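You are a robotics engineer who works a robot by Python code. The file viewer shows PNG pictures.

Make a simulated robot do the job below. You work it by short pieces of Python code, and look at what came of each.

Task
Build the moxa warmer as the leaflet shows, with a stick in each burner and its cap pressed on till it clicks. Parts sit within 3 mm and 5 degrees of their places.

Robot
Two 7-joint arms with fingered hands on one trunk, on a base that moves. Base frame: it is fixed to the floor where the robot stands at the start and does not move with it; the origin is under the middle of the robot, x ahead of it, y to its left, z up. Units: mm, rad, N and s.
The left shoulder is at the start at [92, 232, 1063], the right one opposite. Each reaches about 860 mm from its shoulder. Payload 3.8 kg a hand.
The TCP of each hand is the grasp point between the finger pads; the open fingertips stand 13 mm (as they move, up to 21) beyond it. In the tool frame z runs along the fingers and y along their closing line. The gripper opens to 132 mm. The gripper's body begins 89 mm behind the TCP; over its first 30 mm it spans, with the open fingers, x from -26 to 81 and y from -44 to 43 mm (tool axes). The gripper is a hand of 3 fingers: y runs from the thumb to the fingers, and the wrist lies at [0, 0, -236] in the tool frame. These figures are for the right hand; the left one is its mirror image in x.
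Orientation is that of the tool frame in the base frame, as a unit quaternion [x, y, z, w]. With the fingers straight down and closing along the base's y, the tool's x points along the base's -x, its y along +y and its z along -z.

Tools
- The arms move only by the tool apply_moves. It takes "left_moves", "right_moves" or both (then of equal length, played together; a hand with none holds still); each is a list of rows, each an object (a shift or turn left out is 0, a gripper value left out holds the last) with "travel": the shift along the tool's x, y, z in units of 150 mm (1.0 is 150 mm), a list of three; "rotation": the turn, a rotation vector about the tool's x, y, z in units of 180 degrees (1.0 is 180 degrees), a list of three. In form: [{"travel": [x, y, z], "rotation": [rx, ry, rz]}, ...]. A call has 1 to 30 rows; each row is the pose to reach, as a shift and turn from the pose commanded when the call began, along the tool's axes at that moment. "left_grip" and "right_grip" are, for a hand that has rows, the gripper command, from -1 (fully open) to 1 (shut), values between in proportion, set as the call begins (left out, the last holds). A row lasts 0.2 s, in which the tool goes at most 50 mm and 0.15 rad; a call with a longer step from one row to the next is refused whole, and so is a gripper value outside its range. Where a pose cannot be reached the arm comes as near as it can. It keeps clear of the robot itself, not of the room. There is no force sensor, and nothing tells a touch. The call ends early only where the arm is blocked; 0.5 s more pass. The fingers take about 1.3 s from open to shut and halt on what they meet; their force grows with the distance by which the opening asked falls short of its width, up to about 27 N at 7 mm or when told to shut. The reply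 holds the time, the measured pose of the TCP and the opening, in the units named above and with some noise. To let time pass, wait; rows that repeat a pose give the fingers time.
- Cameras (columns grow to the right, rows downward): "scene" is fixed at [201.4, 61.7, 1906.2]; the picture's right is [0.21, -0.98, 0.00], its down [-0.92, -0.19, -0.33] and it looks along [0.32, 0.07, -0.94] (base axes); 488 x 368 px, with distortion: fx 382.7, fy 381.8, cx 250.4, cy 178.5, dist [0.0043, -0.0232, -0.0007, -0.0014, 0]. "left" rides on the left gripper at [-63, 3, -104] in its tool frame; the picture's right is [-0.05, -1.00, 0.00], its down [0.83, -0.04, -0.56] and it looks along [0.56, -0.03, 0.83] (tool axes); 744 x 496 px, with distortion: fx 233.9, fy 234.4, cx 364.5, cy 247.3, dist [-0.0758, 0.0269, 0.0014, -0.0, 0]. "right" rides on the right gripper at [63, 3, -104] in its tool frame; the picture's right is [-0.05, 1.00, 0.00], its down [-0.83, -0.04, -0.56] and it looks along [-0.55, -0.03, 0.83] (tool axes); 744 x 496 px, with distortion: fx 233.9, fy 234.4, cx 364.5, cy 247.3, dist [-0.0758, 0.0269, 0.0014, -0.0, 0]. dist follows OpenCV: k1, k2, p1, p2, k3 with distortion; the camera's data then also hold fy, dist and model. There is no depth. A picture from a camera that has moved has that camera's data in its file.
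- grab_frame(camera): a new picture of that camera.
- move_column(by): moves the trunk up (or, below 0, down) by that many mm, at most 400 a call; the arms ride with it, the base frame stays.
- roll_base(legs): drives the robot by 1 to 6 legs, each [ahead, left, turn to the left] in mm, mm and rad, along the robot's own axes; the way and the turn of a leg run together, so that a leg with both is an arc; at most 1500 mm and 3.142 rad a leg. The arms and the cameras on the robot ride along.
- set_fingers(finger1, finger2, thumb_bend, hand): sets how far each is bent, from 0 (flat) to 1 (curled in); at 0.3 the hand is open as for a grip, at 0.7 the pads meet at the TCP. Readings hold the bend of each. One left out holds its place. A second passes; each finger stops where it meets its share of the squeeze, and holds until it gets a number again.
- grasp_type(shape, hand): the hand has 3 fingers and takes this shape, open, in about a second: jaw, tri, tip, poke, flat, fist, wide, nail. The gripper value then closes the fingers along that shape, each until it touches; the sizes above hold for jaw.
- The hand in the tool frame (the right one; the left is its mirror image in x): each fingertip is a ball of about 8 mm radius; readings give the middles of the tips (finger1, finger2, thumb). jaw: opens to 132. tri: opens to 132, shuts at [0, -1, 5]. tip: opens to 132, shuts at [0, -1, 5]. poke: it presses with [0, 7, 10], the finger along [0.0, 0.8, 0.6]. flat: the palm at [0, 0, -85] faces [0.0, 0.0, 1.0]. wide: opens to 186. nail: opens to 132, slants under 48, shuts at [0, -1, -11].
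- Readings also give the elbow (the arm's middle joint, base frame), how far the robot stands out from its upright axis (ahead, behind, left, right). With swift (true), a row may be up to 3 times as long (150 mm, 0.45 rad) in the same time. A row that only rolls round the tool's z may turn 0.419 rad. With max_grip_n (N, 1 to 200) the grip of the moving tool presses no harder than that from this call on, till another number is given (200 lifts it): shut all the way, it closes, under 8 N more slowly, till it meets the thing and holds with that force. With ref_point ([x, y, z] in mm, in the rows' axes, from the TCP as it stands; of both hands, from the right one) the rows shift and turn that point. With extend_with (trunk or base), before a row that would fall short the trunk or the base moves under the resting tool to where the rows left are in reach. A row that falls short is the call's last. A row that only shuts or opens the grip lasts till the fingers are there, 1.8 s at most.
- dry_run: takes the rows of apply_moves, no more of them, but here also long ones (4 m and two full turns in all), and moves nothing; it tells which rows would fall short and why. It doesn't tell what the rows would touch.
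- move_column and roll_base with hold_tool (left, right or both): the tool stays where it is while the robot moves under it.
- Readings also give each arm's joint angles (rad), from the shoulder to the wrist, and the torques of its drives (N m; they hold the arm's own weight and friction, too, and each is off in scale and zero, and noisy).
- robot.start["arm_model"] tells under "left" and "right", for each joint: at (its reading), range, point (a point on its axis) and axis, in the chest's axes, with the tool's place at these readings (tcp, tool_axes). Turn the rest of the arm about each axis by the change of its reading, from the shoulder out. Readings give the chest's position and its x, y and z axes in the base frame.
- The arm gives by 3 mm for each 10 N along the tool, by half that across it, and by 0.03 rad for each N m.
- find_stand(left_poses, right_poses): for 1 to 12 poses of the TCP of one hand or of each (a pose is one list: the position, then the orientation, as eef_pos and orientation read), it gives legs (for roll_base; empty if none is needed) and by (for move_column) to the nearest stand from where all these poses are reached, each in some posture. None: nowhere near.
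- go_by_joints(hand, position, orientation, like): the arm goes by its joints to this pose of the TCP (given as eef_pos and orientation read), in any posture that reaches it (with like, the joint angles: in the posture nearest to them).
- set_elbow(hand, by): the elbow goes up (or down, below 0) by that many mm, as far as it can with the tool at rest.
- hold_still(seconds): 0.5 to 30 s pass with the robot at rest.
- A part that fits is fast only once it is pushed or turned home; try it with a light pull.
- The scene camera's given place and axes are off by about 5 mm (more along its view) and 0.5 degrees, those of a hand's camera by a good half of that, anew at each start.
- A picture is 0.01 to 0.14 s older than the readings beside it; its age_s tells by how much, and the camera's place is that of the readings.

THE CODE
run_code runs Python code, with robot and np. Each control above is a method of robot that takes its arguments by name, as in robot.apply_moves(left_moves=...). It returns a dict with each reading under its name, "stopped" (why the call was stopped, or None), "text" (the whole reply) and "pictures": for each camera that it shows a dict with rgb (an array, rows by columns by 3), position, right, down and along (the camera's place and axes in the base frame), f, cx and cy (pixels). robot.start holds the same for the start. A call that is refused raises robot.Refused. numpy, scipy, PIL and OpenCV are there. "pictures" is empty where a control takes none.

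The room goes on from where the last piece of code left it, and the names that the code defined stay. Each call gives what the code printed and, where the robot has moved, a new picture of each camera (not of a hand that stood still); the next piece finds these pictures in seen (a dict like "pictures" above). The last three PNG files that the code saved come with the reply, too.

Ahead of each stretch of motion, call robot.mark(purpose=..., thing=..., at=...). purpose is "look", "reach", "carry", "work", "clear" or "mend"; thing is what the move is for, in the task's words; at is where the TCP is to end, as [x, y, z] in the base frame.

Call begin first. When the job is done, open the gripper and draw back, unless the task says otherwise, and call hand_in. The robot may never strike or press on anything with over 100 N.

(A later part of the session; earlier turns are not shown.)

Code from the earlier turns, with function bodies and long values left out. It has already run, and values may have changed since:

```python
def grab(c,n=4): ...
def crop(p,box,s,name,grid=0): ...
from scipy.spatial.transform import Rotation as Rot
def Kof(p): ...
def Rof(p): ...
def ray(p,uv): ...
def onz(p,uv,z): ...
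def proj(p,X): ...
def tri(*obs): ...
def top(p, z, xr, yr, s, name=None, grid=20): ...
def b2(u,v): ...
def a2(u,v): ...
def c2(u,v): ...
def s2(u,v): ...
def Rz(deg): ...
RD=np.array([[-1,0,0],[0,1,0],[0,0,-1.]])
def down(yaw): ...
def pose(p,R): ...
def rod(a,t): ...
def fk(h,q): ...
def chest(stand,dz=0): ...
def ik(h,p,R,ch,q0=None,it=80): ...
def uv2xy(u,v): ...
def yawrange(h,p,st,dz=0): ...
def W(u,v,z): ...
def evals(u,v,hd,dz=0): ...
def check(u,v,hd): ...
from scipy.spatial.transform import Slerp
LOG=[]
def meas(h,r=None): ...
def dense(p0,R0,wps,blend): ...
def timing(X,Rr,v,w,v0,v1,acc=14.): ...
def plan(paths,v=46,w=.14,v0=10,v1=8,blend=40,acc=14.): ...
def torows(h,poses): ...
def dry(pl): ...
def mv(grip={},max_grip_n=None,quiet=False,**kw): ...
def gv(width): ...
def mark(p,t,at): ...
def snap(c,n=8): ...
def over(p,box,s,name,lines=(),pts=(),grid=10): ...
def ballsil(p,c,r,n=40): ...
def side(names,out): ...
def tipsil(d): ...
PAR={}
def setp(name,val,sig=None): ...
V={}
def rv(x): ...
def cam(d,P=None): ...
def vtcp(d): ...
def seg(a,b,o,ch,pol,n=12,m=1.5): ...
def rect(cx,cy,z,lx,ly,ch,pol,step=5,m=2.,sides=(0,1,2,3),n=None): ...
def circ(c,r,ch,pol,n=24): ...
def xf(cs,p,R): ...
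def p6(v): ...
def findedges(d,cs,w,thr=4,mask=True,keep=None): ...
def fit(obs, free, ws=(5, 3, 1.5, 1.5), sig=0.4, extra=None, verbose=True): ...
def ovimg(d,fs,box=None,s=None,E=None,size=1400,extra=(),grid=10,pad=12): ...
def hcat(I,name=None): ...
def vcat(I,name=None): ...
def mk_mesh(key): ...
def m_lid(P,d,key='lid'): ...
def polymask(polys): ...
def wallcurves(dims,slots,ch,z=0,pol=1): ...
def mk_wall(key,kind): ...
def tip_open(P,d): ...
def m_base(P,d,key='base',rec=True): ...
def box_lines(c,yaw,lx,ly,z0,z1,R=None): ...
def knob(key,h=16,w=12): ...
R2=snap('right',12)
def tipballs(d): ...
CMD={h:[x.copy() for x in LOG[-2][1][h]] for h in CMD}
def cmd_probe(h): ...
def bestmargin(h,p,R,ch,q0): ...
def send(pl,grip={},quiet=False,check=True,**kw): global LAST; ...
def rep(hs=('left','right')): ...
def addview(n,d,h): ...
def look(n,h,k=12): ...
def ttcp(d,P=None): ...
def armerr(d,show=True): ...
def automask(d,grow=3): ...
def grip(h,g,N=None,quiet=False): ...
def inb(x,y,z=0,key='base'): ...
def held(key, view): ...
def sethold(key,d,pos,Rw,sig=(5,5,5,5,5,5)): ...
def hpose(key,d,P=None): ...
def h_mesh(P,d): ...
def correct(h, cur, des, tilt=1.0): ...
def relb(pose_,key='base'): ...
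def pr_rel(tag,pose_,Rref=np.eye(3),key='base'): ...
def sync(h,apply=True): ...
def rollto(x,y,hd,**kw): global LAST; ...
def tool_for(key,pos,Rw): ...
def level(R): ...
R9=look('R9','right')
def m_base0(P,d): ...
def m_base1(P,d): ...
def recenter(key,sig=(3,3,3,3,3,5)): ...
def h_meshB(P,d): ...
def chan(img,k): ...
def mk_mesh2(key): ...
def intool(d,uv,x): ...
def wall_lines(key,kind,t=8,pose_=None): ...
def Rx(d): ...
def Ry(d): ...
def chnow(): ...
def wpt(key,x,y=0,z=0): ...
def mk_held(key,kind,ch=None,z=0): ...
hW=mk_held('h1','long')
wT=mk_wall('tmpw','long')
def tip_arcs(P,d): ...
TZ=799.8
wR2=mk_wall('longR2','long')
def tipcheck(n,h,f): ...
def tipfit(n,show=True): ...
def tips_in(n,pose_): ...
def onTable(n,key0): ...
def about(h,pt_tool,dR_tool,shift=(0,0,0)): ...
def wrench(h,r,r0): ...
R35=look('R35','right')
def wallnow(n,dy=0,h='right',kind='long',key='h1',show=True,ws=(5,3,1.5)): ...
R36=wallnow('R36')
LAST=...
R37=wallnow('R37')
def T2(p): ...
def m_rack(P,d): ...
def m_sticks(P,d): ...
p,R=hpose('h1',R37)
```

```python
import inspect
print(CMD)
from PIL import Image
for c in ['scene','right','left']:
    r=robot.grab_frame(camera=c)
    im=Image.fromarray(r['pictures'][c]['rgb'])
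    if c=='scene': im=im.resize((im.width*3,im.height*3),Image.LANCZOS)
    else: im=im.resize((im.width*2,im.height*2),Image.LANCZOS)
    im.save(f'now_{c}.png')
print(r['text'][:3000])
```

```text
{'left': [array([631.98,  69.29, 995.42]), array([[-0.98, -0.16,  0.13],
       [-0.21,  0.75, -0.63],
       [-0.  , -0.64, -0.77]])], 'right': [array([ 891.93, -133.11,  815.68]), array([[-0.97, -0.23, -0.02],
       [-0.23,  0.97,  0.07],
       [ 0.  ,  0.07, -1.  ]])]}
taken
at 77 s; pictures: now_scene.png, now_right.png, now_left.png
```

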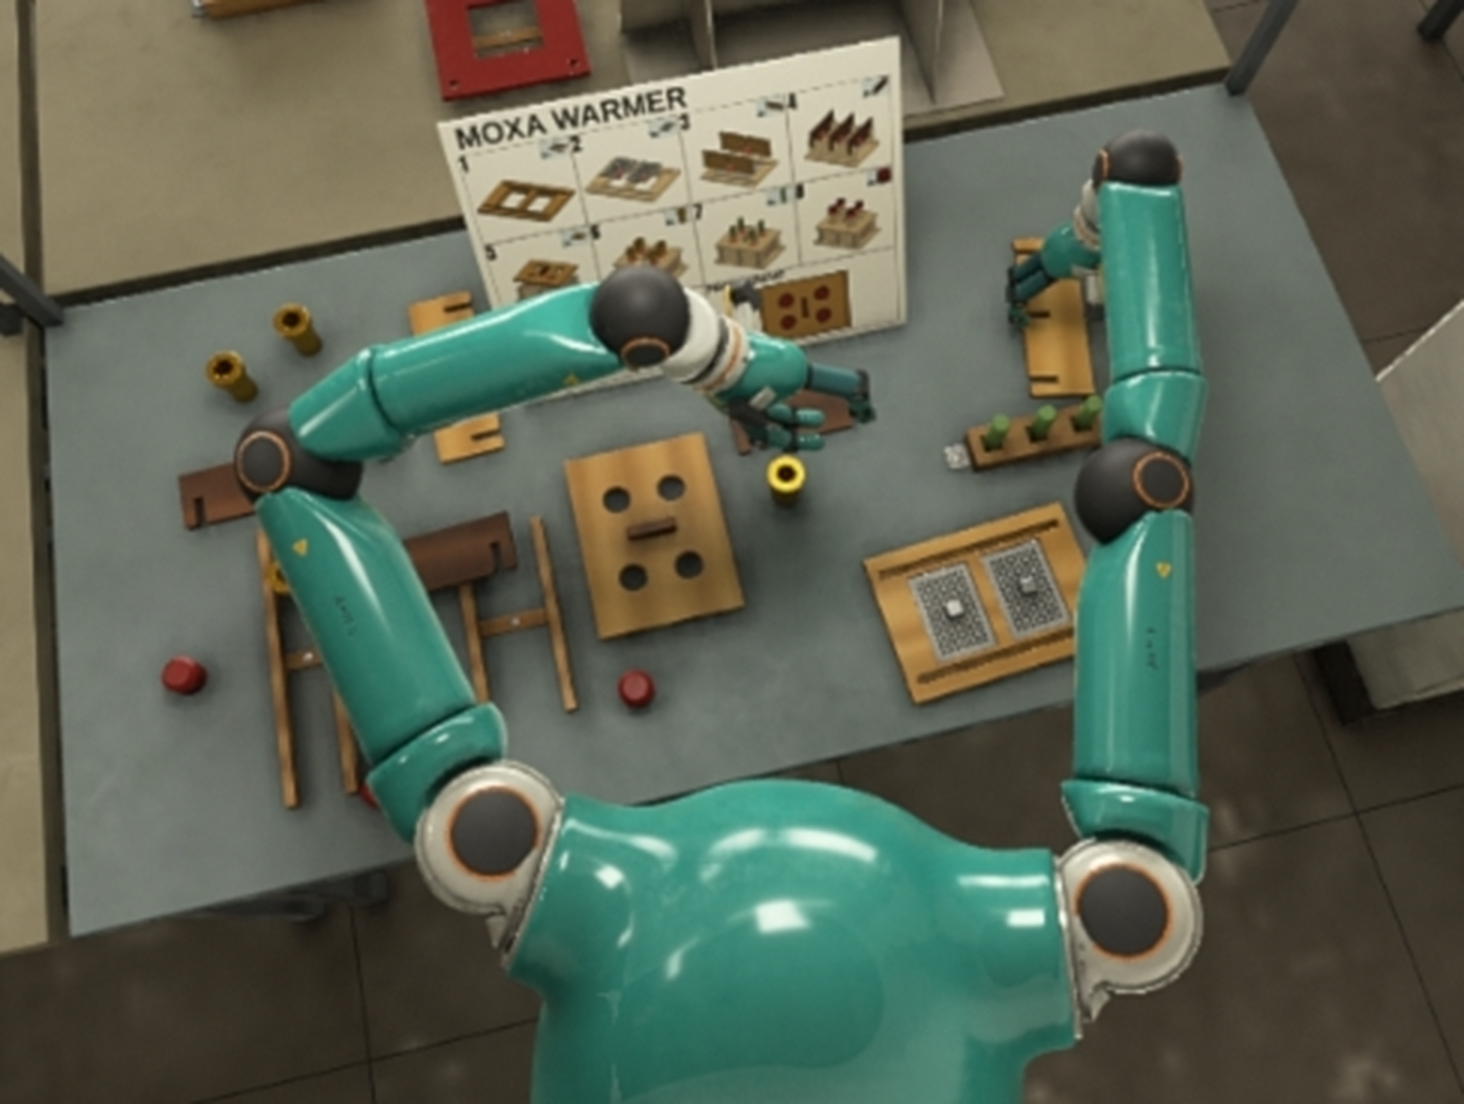

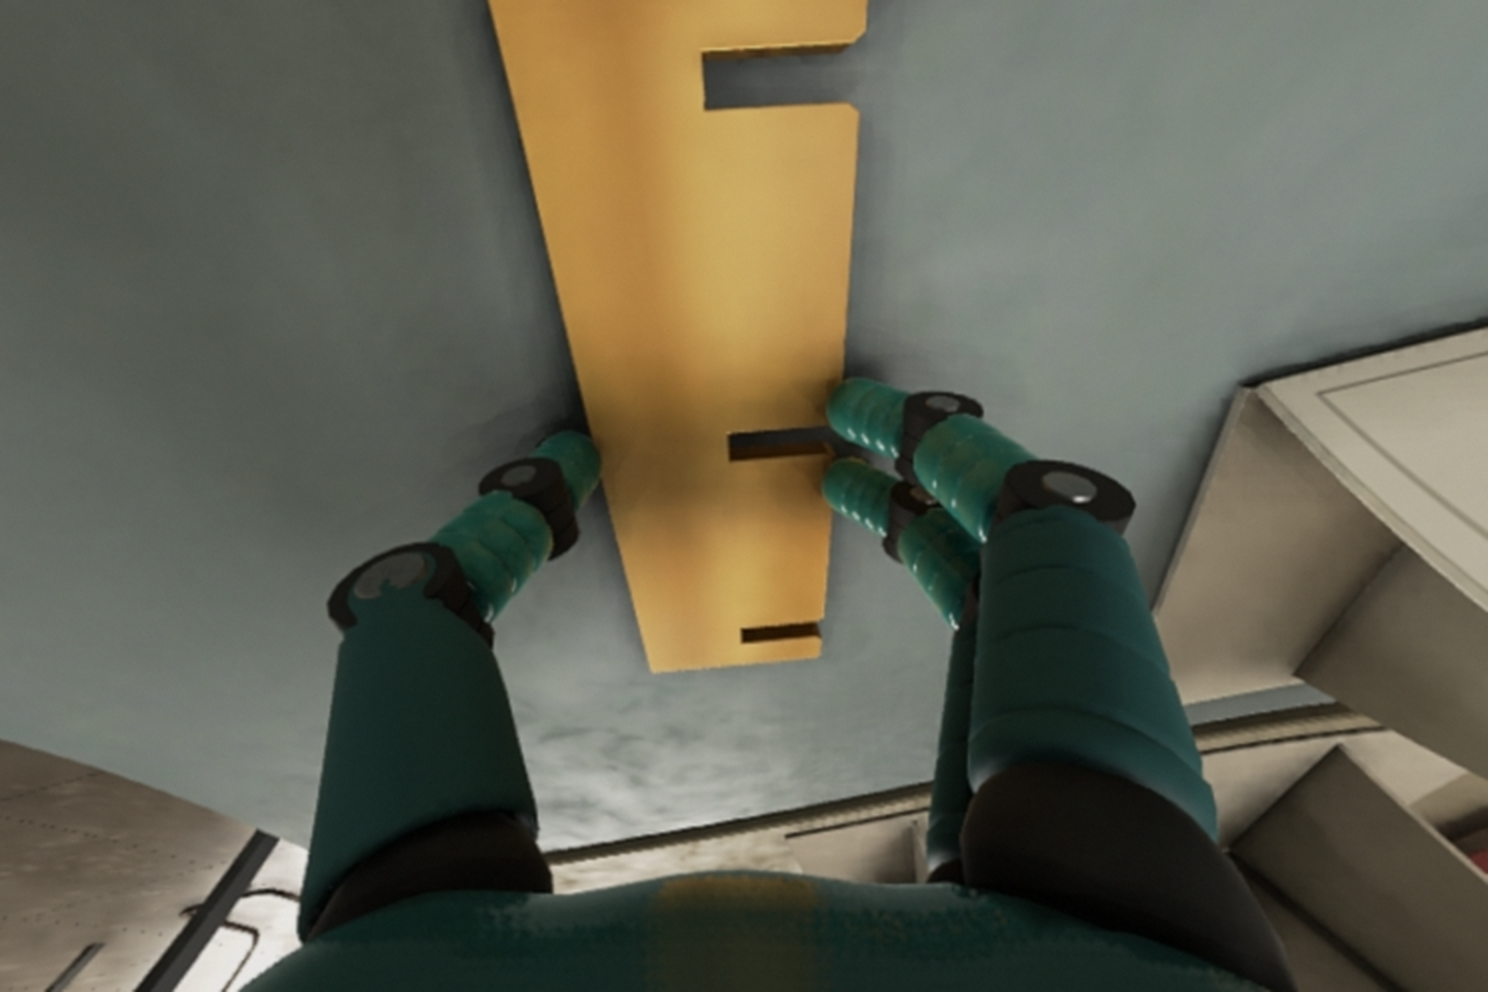

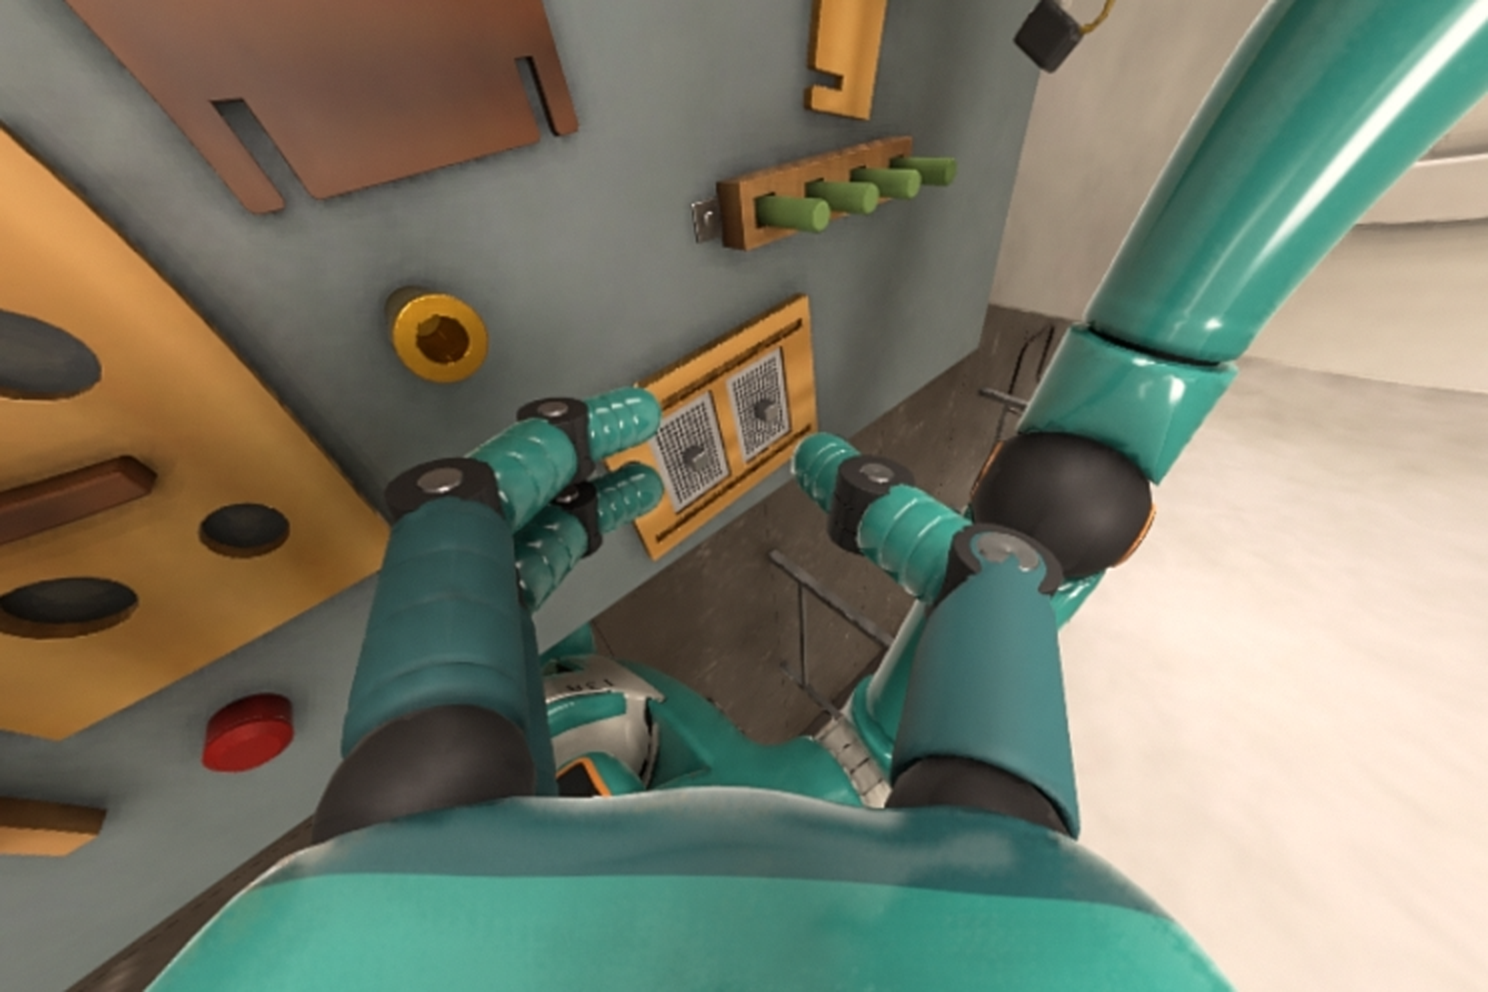

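```python
np.set_printoptions(precision=2,suppress=True,linewidth=200)
for r,c in LOG[-16:]:
    p,R=c['right'];e=Rot.from_matrix(R@RD.T).as_euler('ZYX',degrees=True)
    T=np.array(list(r['right_fingertips'].values())) if isinstance(r['right_fingertips'],dict) else np.array(r['right_fingertips'])
    print(round(r.get('time',0),1) if 'time' in r else '',p,e,'meas',np.array(r['right_eef_pos'])-p,'tips',T.ravel(),'cmd tipz',(T@R.T+p)[:,2]-TZ)
print(list(LAST.keys()))
print(LAST['text'][:1500])
for n in ['R30','R31','R32','R33','R34','R35','R36','R37']:
    d=V[n];p,R=ttcp(d);T=np.array(d['tips']);print(n,'cmd',d['cmd'][0],'true-cmd',p-d['cmd'][0],np.degrees(Rot.from_matrix(R@d['cmd'][1].T).as_rotvec()),'tips',T.ravel(),'z',(T@R.T+p)[:,2]-TZ)
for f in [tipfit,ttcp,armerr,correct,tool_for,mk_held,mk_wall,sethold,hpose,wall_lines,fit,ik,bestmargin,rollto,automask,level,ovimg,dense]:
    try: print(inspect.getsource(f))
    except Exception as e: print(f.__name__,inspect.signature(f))
```

```text
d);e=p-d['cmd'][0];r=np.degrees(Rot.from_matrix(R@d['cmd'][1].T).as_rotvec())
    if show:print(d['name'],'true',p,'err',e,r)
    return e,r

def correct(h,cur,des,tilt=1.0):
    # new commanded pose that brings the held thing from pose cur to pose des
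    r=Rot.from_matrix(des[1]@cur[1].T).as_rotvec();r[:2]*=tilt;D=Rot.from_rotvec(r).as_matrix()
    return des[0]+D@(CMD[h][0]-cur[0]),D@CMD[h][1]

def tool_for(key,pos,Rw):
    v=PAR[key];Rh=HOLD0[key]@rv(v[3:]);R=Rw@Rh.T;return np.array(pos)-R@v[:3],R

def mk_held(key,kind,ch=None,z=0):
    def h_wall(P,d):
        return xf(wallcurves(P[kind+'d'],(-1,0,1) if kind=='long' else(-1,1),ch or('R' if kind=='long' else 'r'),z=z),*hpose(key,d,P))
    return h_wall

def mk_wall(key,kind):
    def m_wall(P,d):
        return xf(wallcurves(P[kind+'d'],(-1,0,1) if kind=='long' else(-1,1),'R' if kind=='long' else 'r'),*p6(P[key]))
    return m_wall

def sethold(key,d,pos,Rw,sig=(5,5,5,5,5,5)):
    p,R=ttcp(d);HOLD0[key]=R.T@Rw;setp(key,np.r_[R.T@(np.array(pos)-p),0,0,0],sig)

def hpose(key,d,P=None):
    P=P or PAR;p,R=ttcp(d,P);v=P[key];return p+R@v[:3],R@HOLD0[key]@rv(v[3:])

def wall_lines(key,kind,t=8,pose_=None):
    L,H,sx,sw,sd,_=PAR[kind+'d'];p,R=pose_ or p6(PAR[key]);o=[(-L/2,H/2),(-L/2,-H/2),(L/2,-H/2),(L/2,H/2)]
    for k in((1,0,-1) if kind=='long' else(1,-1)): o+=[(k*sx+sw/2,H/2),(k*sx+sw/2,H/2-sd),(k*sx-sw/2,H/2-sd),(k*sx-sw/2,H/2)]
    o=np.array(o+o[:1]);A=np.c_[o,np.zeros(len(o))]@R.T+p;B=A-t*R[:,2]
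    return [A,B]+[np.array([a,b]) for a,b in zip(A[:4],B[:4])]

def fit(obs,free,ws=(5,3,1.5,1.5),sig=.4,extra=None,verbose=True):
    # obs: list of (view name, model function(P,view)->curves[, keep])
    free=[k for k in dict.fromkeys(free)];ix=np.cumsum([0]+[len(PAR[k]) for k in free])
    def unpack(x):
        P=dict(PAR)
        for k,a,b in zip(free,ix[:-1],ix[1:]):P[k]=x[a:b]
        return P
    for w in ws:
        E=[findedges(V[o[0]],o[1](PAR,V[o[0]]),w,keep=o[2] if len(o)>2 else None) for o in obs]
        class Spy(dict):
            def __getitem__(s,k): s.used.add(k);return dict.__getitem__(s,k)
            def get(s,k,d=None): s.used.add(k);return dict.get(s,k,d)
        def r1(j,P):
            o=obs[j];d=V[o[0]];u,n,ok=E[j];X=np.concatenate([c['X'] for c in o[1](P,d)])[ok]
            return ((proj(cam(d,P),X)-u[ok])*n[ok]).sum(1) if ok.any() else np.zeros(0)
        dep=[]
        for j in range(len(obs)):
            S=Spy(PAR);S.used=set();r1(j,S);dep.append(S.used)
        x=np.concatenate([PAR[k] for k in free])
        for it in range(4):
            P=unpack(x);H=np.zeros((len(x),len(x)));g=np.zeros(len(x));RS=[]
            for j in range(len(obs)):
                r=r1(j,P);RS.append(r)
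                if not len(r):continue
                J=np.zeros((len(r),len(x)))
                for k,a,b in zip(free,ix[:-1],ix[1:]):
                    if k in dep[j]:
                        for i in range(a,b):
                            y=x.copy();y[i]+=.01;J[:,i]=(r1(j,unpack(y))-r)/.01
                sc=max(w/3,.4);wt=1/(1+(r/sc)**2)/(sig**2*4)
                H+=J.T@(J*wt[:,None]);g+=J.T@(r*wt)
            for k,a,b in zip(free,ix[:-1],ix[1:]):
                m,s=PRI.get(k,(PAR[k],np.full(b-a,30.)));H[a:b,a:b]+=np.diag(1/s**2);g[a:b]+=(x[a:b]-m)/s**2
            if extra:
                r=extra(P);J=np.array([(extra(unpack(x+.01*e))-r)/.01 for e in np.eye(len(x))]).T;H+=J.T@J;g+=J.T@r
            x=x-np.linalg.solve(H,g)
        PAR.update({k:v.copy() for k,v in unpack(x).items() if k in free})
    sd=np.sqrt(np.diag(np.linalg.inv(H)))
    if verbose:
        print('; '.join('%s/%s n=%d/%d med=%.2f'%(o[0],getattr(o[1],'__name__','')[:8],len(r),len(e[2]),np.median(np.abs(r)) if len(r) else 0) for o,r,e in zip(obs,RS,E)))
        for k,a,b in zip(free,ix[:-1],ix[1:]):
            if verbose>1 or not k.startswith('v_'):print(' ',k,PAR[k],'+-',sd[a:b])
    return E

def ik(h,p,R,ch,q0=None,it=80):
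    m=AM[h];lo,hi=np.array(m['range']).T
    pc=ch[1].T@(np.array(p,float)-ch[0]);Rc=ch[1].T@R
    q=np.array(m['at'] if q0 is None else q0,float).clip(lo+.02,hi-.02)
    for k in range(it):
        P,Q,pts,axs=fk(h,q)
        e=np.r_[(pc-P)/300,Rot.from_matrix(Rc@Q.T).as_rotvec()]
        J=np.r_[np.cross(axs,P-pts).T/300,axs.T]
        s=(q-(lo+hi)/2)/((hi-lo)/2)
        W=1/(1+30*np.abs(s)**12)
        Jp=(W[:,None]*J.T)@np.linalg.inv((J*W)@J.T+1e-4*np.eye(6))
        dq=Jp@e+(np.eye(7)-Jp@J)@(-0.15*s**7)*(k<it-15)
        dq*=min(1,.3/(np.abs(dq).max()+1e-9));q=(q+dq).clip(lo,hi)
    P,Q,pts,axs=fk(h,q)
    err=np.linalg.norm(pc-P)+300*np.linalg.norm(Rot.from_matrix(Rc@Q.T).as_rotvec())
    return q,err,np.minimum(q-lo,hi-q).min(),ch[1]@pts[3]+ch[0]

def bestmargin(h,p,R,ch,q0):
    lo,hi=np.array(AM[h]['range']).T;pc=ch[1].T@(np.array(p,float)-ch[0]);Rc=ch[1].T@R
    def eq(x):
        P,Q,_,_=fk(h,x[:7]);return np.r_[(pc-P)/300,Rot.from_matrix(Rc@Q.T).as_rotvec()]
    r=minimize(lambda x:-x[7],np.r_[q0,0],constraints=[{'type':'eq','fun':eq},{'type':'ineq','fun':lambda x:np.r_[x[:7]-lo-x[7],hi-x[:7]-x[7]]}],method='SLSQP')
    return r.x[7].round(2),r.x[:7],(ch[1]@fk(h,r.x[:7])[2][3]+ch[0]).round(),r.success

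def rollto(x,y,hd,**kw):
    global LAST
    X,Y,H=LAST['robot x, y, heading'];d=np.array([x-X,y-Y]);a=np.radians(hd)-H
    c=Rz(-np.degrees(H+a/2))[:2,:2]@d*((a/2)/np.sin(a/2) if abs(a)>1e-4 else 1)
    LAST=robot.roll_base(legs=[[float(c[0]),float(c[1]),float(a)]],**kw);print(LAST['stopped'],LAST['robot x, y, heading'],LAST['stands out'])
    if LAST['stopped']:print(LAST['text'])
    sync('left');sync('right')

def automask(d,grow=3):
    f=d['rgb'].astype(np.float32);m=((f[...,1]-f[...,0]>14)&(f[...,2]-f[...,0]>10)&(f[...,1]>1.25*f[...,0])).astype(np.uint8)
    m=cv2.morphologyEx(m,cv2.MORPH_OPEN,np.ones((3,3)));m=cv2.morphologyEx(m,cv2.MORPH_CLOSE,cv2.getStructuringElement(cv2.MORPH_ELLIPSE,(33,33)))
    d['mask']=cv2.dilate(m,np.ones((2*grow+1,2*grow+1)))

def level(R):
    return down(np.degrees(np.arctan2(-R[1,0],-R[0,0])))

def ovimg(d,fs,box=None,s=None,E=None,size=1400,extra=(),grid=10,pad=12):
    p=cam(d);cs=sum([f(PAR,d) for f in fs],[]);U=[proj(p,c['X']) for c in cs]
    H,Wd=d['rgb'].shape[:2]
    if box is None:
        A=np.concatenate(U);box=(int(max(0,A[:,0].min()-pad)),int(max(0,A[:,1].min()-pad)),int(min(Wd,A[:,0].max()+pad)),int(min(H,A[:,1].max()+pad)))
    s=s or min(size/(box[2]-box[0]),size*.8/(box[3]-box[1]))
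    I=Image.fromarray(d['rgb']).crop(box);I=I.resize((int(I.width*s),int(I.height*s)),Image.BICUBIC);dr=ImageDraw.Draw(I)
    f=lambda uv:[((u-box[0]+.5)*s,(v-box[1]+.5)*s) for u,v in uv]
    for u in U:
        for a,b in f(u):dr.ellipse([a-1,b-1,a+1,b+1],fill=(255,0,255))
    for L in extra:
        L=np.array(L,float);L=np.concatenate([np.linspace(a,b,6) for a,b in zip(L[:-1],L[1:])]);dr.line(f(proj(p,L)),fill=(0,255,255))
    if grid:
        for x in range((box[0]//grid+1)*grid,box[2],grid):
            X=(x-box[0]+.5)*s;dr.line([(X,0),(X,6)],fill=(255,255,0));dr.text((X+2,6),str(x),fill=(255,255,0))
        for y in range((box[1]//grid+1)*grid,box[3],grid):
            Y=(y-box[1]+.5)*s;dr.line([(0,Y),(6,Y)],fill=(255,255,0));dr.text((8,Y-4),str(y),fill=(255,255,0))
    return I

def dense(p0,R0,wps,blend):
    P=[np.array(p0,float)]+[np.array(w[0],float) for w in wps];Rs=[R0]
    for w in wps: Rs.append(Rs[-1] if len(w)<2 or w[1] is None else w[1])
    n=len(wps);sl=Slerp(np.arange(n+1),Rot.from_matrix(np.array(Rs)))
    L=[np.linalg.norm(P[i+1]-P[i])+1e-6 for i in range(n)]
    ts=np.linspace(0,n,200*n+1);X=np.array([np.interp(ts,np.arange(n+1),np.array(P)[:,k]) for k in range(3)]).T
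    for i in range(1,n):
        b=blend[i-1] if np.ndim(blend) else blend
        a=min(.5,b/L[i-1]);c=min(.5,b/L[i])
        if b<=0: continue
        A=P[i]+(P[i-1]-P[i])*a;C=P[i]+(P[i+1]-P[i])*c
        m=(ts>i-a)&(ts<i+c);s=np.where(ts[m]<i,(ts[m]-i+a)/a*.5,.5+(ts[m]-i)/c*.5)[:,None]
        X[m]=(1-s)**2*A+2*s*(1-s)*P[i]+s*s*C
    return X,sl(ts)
at 77 s; pictures: none, as the robot has not moved
```

```python
for r,c in LOG[-14:]:
    p,R=c['right'];e=Rot.from_matrix(R@RD.T).as_euler('ZYX',degrees=True)
    T=np.array(list(r['right_fingertips'].values())) if isinstance(r['right_fingertips'],dict) else np.array(r['right_fingertips'])
    print(p,e,'meas',np.array(r['right_eef_pos'])-p,'tips',T[:,1:].ravel(),'cmd tipz',(T@R.T+p)[:,2]-TZ)
print(list(LAST.keys()))
for n in ['R30','R31','R32','R33','R34','R35','R36','R37']:
    d=V[n];p,R=ttcp(d);T=np.array(d['tips']);print(n,'cmd',d['cmd'][0],'true-cmd',p-d['cmd'][0],np.degrees(Rot.from_matrix(R@d['cmd'][1].T).as_rotvec()),'tips',T[:,1:].ravel(),'z',(T@R.T+p)[:,2]-TZ)
```

```text
[ 885.9  -112.13  826.38] [10.86 -0.27  0.71] meas [-0.7   0.03 -0.38] tips [ 30.7   4.2  31.5   5.3 -31.5   2.8] cmd tipz [22.7  21.72 23.39]
[882.21 -91.1  834.  ] [10.95  0.    1.5 ] meas [-1.51 -0.2   0.4 ] tips [ 42.5   4.5  43.5   4.9 -44.5   4.2] cmd tipz [30.81 30.44 28.84]
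[884.23 -99.29 826.06] [10.95  0.    1.5 ] meas [-0.83 -0.41 -0.16] tips [ 25.7   5.   25.7   4.2 -60.7   4.6] cmd tipz [21.93 22.73 20.07]
[883.44 -95.17 811.56] [10.95  0.    1.5 ] meas [ 0.36 -0.53  2.54] tips [ 32.4   5.4  33.8   4.8 -61.7   3.5] cmd tipz [7.21 7.85 6.65]
[883.44 -95.17 809.96] [10.95  0.    1.8 ] meas [ 0.66 -0.03  5.14] tips [ 32.8   5.5  33.4   6.1 -63.1   4.5] cmd tipz [5.69 5.11 3.68]
[883.44 -95.17 811.96] [10.95  0.    2.  ] meas [0.06 0.07 3.54] tips [ 31.5   6.9  32.    6.9 -61.7   3.6] cmd tipz [6.36 6.38 6.41]
[883.46 -95.31 813.53] [10.95  0.    3.2 ] meas [-0.06  0.01  2.27] tips [ 23.    6.   24.7   7.4 -60.9   3.9] cmd tipz [9.02 7.72 6.44]
[883.46 -95.31 821.53] [10.95  0.    3.2 ] meas [-0.16  1.21  1.27] tips [ 12.1   5.   11.6   3.8 -60.3   4. ] cmd tipz [17.41 18.58 14.37]
[ 888.82 -118.33  842.  ] [13.1  0.   0. ] meas [-0.42 -2.17  1.3 ] tips [ 15.    5.1  13.7   5.6 -59.    5.7] cmd tipz [37.1 36.6 36.5]
[ 888.82 -118.33  842.  ] [13.1  0.   0. ] meas [-0.42 -1.97  1.2 ] tips [ 42.5   5.4  43.4   5.  -43.6   4. ] cmd tipz [36.8 37.2 38.2]
[ 891.6  -131.71  823.56] [13.32  0.07 -1.24] meas [-0.5  -1.59 -0.66] tips [ 59.6   5.5  60.1   5.5 -34.    4.5] cmd tipz [16.99 16.95 20.  ]
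[ 891.83 -132.68  811.86] [13.32  0.07 -1.24] meas [-1.03  0.28  3.34] tips [ 61.4   5.   61.2   4.7 -32.5   3.8] cmd tipz [5.75 6.02 8.97]
[ 891.81 -132.58  813.62] [13.32  0.07 -2.14] meas [ 0.79 -0.52  1.58] tips [ 62.3   5.2  61.9   5.6 -18.    5.1] cmd tipz [6.31 5.9  9.4 ]
[ 891.93 -133.11  815.68] [13.32  0.07  3.86] meas [ 0.47 -0.89 -0.38] tips [ 64.1   5.   64.3   5.1 -14.2   5.3] cmd tipz [15.22 15.1   9.63]
['stopped', 'text', 'time', 'left_eef_pos', 'left_orientation', 'left_grip_width', 'left_shape', 'left_bend', 'left_fingertips', 'left_joint angles', 'left_joint torques', 'left_elbow', 'right_eef_pos', 'right_orientation', 'right_grip_width', 'right_shape', 'right_bend', 'right_fingertips', 'right_joint angles', 'right_joint torques', 'right_elbow', 'trunk travel left (down, up)', 'robot x, y, heading', 'stands out', 'chest position', 'chest axes', 'pictures']
R30 cmd [ 888.82 -118.33  842.  ] true-cmd [ 0.82 -1.1  -0.17] [-0.06 -0.12 -0.22] tips [ 59.6   5.5  60.1   5.5 -31.9   4.1] z [36.42 36.46 37.98]
R31 cmd [ 891.6  -131.71  823.56] true-cmd [ 0.44 -1.48 -0.49] [-0.06  0.12 -0.17] tips [ 59.6   5.5  60.1   5.5 -34.    4.5] z [16.5  16.4  19.52]
R32 cmd [ 891.83 -132.68  811.86] true-cmd [ 0.63 -0.83  2.13] [ 0.37  0.06 -0.17] tips [ 61.4   5.   61.2   4.7 -32.5   3.8] z [ 8.28  8.56 10.88]
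R33 cmd [ 891.83 -132.68  811.86] true-cmd [ 1.32 -0.95  2.93] [-0.32 -0.16 -0.28] tips [ 61.4   5.   61.2   4.7 -21.3   6. ] z [8.29 8.6  9.58]
R34 cmd [ 891.81 -132.58  813.62] true-cmd [0.96 0.01 1.03] [ 0.21 -0.07 -0.18] tips [ 62.6   6.   62.3   4.7 -14.2   5.3] z [ 6.71  8.04 10.04]
R35 cmd [ 891.93 -133.11  815.68] true-cmd [0.05 0.31 0.93] [-0.23 -0.12 -0.25] tips [ 64.1   5.   64.3   5.1 -14.2   5.3] z [15.85 15.76 10.62]
R36 cmd [ 891.93 -133.11  815.68] true-cmd [ 0.52 -1.79  2.85] [-0.29 -0.26 -0.32] tips [ 55.9   5.2  55.9   6.4 -21.1   6.2] z [16.94 15.79 11.25]
R37 cmd [ 891.93 -133.11  815.68] true-cmd [0.03 1.34 2.39] [-0.42 -0.18 -0.17] tips [ 32.4   6.7  32.7   6.5 -44.2   6.8] z [13.51 13.73  8.85]
at 77 s; pictures: none, as the robot has not moved
```

```python
TH=np.array([0,-13.5,4.8])
def liftpose(pos,yaw,xh,roll,pitch,zt,sk=8.7,yt=-39.5,h='right',pt=TH):
    R=Rz(yaw)@Rx(roll)@Ry(pitch)@Rz(sk)@RD
    c=np.r_[pos[0],pos[1],TZ]+Rz(yaw)@np.array([xh,yt,zt]);return c-R@pt,R
def sf(h,**k):
    global LAST
    LAST=robot.set_fingers(hand=h,**k);print('sf',k,LAST['stopped'],np.array(LAST[h+'_fingertips'])[:,1:].ravel(),LAST[h+'_bend'])
w0=PAR['longR2'];tgt=W(765,-450,0);tyaw=-55+25
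pA=liftpose(w0[:3]+Rz(w0[3])@[0,29,0],w0[3],11,-.7,0,10.0)
pB=liftpose(tgt,tyaw,11,-.7,0,10.0)
pC=liftpose(tgt,tyaw,11,12,-30,10.0)
print(CMD['right'][0],pA[0],pB[0],pC[0])
q=LAST['right_joint angles']
for p in(pA,pB,pC):
    q,e,m,el=ik('right',*p,chnow(),q);print(q,e,m,el)
print(dry(plan({'right':[pA,pB,pC]})))
for pt in([86,15,-97],[86,-15,-97],[50,0,-92],[28,-44,-138]): x=pC[0]+pC[1]@pt;print(T2(x))
```

```text
[ 891.93 -133.11  815.68] [ 900.42 -129.26  814.44] [ 878.21 -111.62  814.44] [ 875.87 -111.42  815.64]
[ 2.16  0.54 -1.45  0.22  1.7  -1.6  -1.71] 7.408515240963741 0.18745106831839664 [ 597.13 -170.01 1035.38]
[ 2.18  0.67 -1.6   0.56  1.85 -1.55 -0.76] 2.926434542423308e-13 0.45381586059285994 [ 597.87 -209.34 1050.67]
[ 2.11  1.04 -1.51  1.52  1.17 -1.25  0.01] 1.4191733191701586e-13 0.7591660428807023 [ 573.95 -325.82 1056.35]
13 rows: right hand would fall short: row 1, 2 (row 1: the arm is stretched; short by 3.0 mm and 0.035 rad; another posture of the arm reaches the last pose; with extend_with the robot looks for a place from which the rows are in reach)
right fingertips at the last pose, as now bent (base frame): [[883.0, -77.0, 808.0], [901.0, -86.0, 821.0], [863.0, -152.0, 804.0]]
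{'stopped': None, 'text': 'right hand would fall short: row 1, 2 (row 1: the arm is stretched; short by 3.0 mm and 0.035 rad; another posture of the arm reaches the last pose; with extend_with the robot looks for a place from which the rows are in reach)\nright fingertips at the last pose, as now bent (base frame): [[883.0, -77.0, 808.0], [901.0, -86.0, 821.0], [863.0, -152.0, 804.0]]', 'right hand would fall short': 'row 1, 2 (row 1: the arm is stretched; short by 3.0 mm and 0.035 rad; another posture of the arm reaches the last pose; with extend_with the robot looks for a place from which the rows are in reach)', 'right fingertips at the last pose, as now bent (base frame)': [[883.0, -77.0, 808.0], [901.0, -86.0, 821.0], [863.0, -152.0, 804.0]], 'pictures': {}}
[ 670.13 -373.29  855.5 ]
[ 648.24 -393.41  851.56]
[ 680.36 -409.19  867.83]
[ 639.89 -439.48  912.34]
at 77 s; pictures: scene
```

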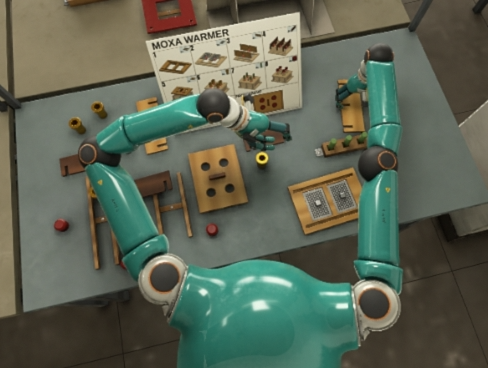

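```python
pA=liftpose(w0[:3]+Rz(w0[3])@[0,28,0],w0[3],11,-.7,-3,10.3)
pB=liftpose(tgt,tyaw,11,-.7,0,10.3)
mark('mend','long wall',pA[0])
sf('right',finger1=.27,finger2=.385)
mv(right=[pA],v=10,max_grip_n=8.5)
sf('right',thumb_bend=.74)
d=look('R38','right');automask(d)
setp('tmpw',np.r_[w0[:3]+Rz(w0[3])@[0,28,0],w0[3],0,0],[5,5,.05,5,.05,.05]);setp('v_R38',np.zeros(6),[1]*3+[.1]*3)
fit([('R38',wT)],['tmpw','v_R38'],ws=(8,4,2,1.5),verbose=2);armerr(d)
p,R=ttcp(d);T=np.array(d['tips']);pw,Rw=p6(PAR['tmpw']);print((T@R.T+p-pw)@Rw)
ovimg(d,[wT],box=(100,0,644,420),grid=0).save('a.png')
```

```text
sf {'finger1': 0.27, 'finger2': 0.385} None [ 52.9   7.5  57.    5.8 -42.7   6.2] [0.42, 0.41, 0.46]
right pos [ 899.3 -130.7  815.9] dp [-1.11 -0.41  1.28] drot [0.27 0.45 0.01] w 84.1 tips [[11.9, 53.6, 7.5], [-12.0, 59.2, 5.8], [0.7, -43.6, 7.0]] q [ 2.1   0.64 -1.21  0.44  1.48 -1.6  -1.61] tau [15.94, 4.16, 1.85, 0.19, 0.01, -0.04, 0.03]
sf {'thumb_bend': 0.74} None [ 57.4   7.6  59.2   5.8 -20.8   3.7] [0.39, 0.39, 0.63]
R38 cam-tcp [ 898.42 -131.1   817.43] -cmd [-1.99 -0.81  2.81] [0.45 0.45 0.01]
R38/m_wall n=102/140 med=0.11
  tmpw [ 880.49 -116.52  807.67   20.36   -0.     -0.  ] +- [1.01 1.01 0.05 0.12 0.05 0.05]
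  v_R38 [ 0.22  0.39 -0.98  0.02  0.    0.  ] +- [0.98 0.98 0.19 0.08 0.1  0.1 ]
R38 true [ 898.61 -130.72  816.44] err [-1.8  -0.43  1.81] [0.45 0.46 0.01]
[[ -1.51  37.36   0.06]
 [ 22.73  39.83   2.95]
 [ 12.37 -40.46   5.26]]
at 80 s; pictures: scene, right, a.png
```

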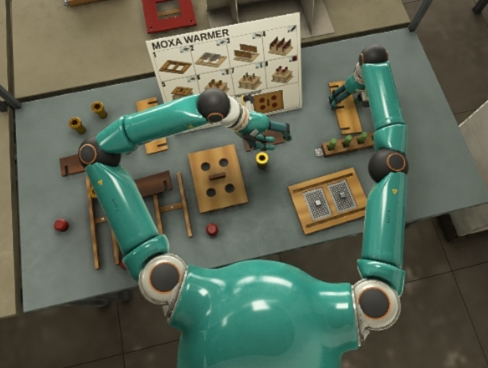

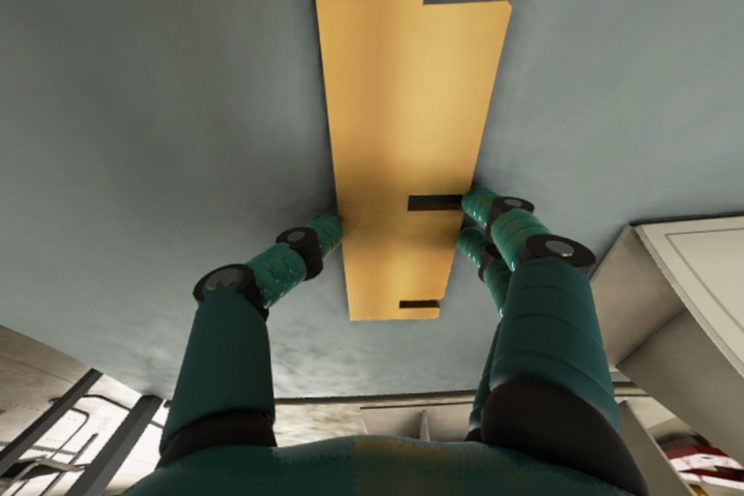

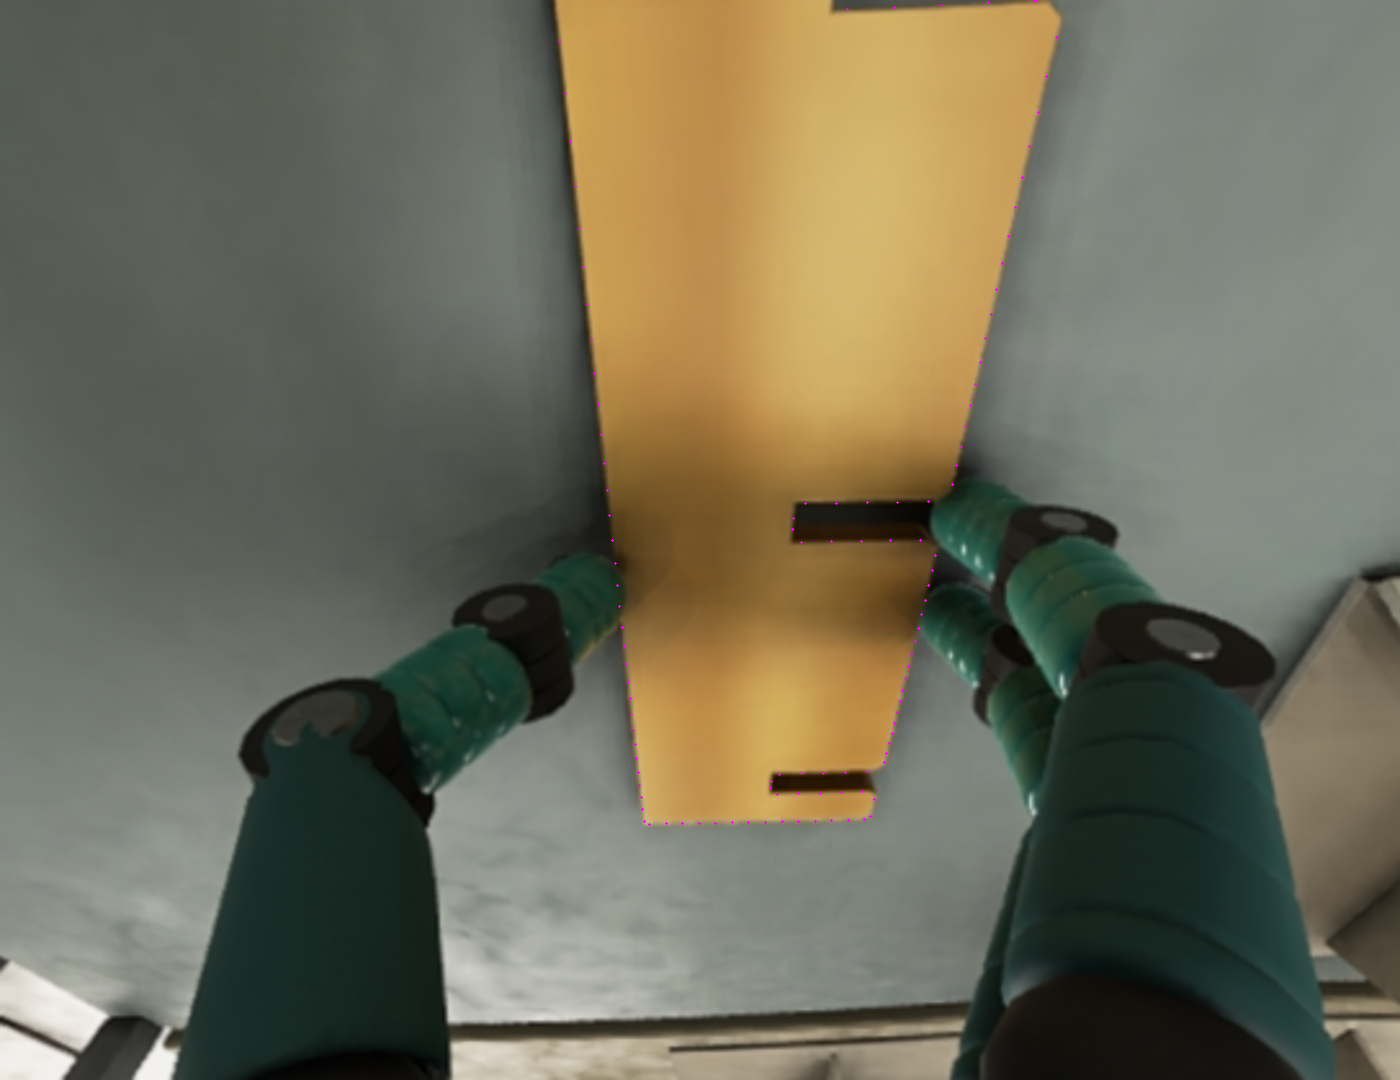

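```python
pB=liftpose(tgt,tyaw,19,-.7,0.5,10.0)
mark('carry','long wall',pB[0])
mid=(CMD['right'][0]*.75+pB[0]*.25+[-2,0,.3],Slerp([0,1],Rot.from_matrix(np.array([CMD['right'][1],pB[1]])))(.25).as_matrix())
mv(right=[mid,pB],v=14,w=.14,blend=0)
def flat_in(n,guess,h='right',f=None,key='tmpw',ws=(8,4,2,1.5),tilt=.05):
    d=look(n,h);automask(d);setp(key,guess,[5,5,.05 if tilt<1 else 5,5,tilt,.05 if tilt<1 else 3]);setp('v_'+n,np.zeros(6),[1]*3+[.1]*3)
    fit([(n,f or wT)],[key,'v_'+n],ws=ws,verbose=2);armerr(d)
    p,R=ttcp(d);T=np.array(d['tips']);pw,Rw=p6(PAR[key]);print((T@R.T+p-pw)@Rw);return d
g=np.r_[tgt[:2]+(Rz(tyaw)@[-3,-5,0])[:2],807.66,tyaw+4,0,0]
d=flat_in('R39',g,ws=(14,8,4,2,1.5))
ovimg(d,[wT],box=(100,0,644,420),grid=0).save('a.png')
```

```text
right pos [ 885.4 -115.2  815.3] dp [0.22 0.44 0.85] drot [-0.42  0.06  0.21] w 77.0 tips [[12.4, 74.0, 4.6], [-12.7, 62.4, 5.5], [0.0, -17.5, 4.2]] q [ 2.11  0.58 -1.17  0.37  1.44 -1.67 -0.86] tau [17.55, 4.32, 1.42, 0.23, -0.02, -0.02, 0.16]
R39 cam-tcp [ 884.99 -115.31  815.01] -cmd [-0.18  0.33  0.55] [-0.15  0.08  0.11]
R39/m_wall n=104/140 med=0.11
  tmpw [881.43 -89.9  807.66 -17.07  -0.    -0.  ] +- [1.01 1.   0.05 0.12 0.05 0.05]
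  v_R39 [-0.12  0.1  -0.17  0.02  0.    0.  ] +- [0.98 0.98 0.18 0.08 0.1  0.1 ]
R39 true [ 884.84 -115.19  814.82] err [-0.34  0.45  0.37] [-0.14  0.1   0.11]
[[  3.57  51.46   1.69]
 [ 27.76  38.07   0.66]
 [  9.38 -40.69   3.2 ]]
at 82 s; pictures: scene, right, a.png
```

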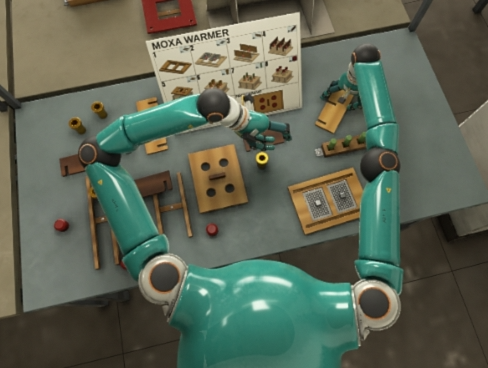

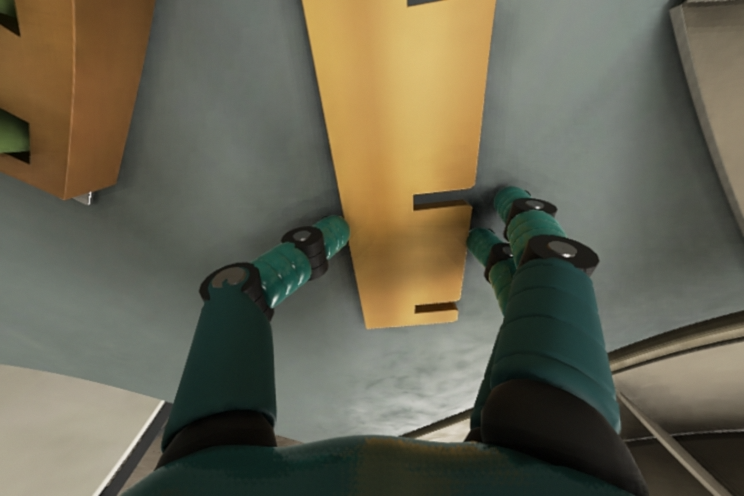

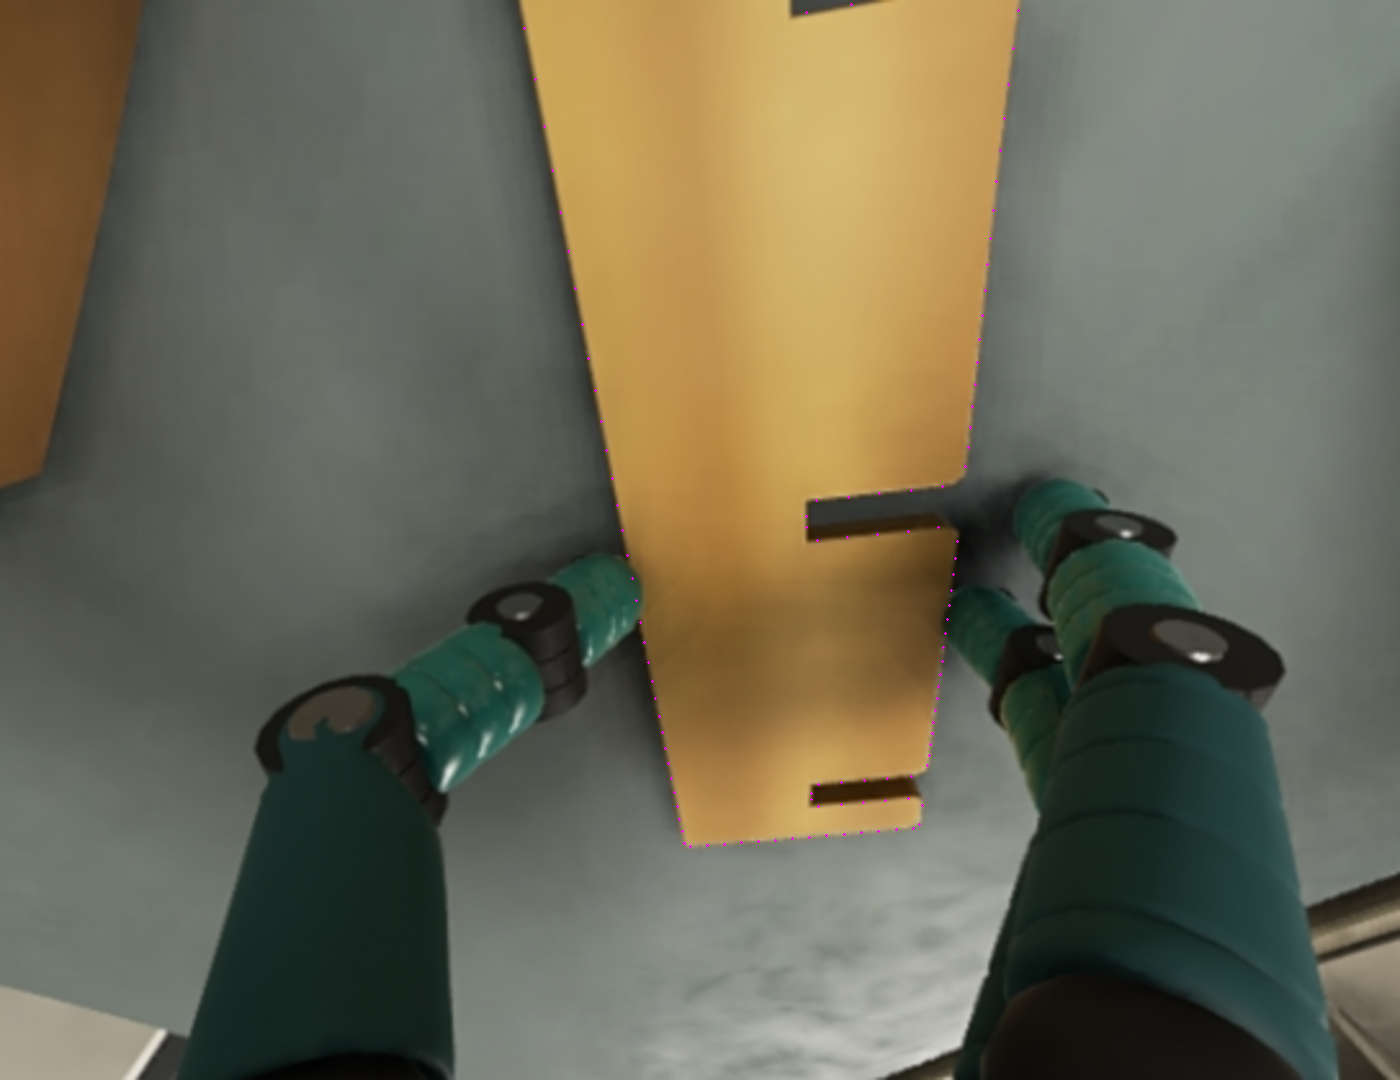

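```python
p,R=CMD['right']
mv(right=[(p+[0,3,0],Rz(-13)@R)],v=14,w=.12,quiet=True)
g=PAR['tmpw'].copy();g[:2]=(p+Rz(-12)@(g[:3]-p))[:2]+[0,3];g[3]-=12
mark('reach','long wall',p)
sf('right',thumb_bend=.58,finger1=.32)
d=flat_in('R40',g,ws=(12,8,4,2,1.5))
ovimg(d,[wT],box=(100,0,644,420),grid=0).save('a.png')
w=PAR['tmpw'];print(T2(w[:3]))
pC=liftpose(w[:3],w[3],11,12,-30,10.0)
for pt in([86,15,-97],[86,-15,-97],[50,0,-92],[28,-44,-138]): x=pC[0]+pC[1]@pt;print(T2(x))
```

```text
sf {'thumb_bend': 0.58, 'finger1': 0.32} None [ 74.4   4.5  59.    7.3 -30.1   3.8] [0.29, 0.39, 0.57]
R40 cam-tcp [ 885.91 -112.73  814.46] -cmd [ 0.74 -0.09  0.  ] [ 0.15 -0.17  0.09]
R40/m_wall n=108/140 med=0.08
  tmpw [885.17 -90.74 807.66 -31.68  -0.    -0.  ] +- [1.01 1.   0.05 0.12 0.05 0.05]
  v_R40 [ 0.07  0.16  0.67 -0.    0.01  0.  ] +- [0.98 0.98 0.18 0.08 0.1  0.1 ]
R40 true [ 885.99 -112.56  815.13] err [0.82 0.08 0.67] [ 0.16 -0.17  0.09]
[[  3.81  56.68   2.57]
 [ 27.08  40.22  -0.35]
 [ 10.39 -48.21   3.87]]
[ 763.88 -456.33  807.66]
[ 671.3  -376.87  855.5 ]
[ 648.83 -396.35  851.56]
[ 680.48 -413.06  867.83]
[ 639.14 -442.15  912.34]
at 84 s; pictures: scene, right, a.png
```

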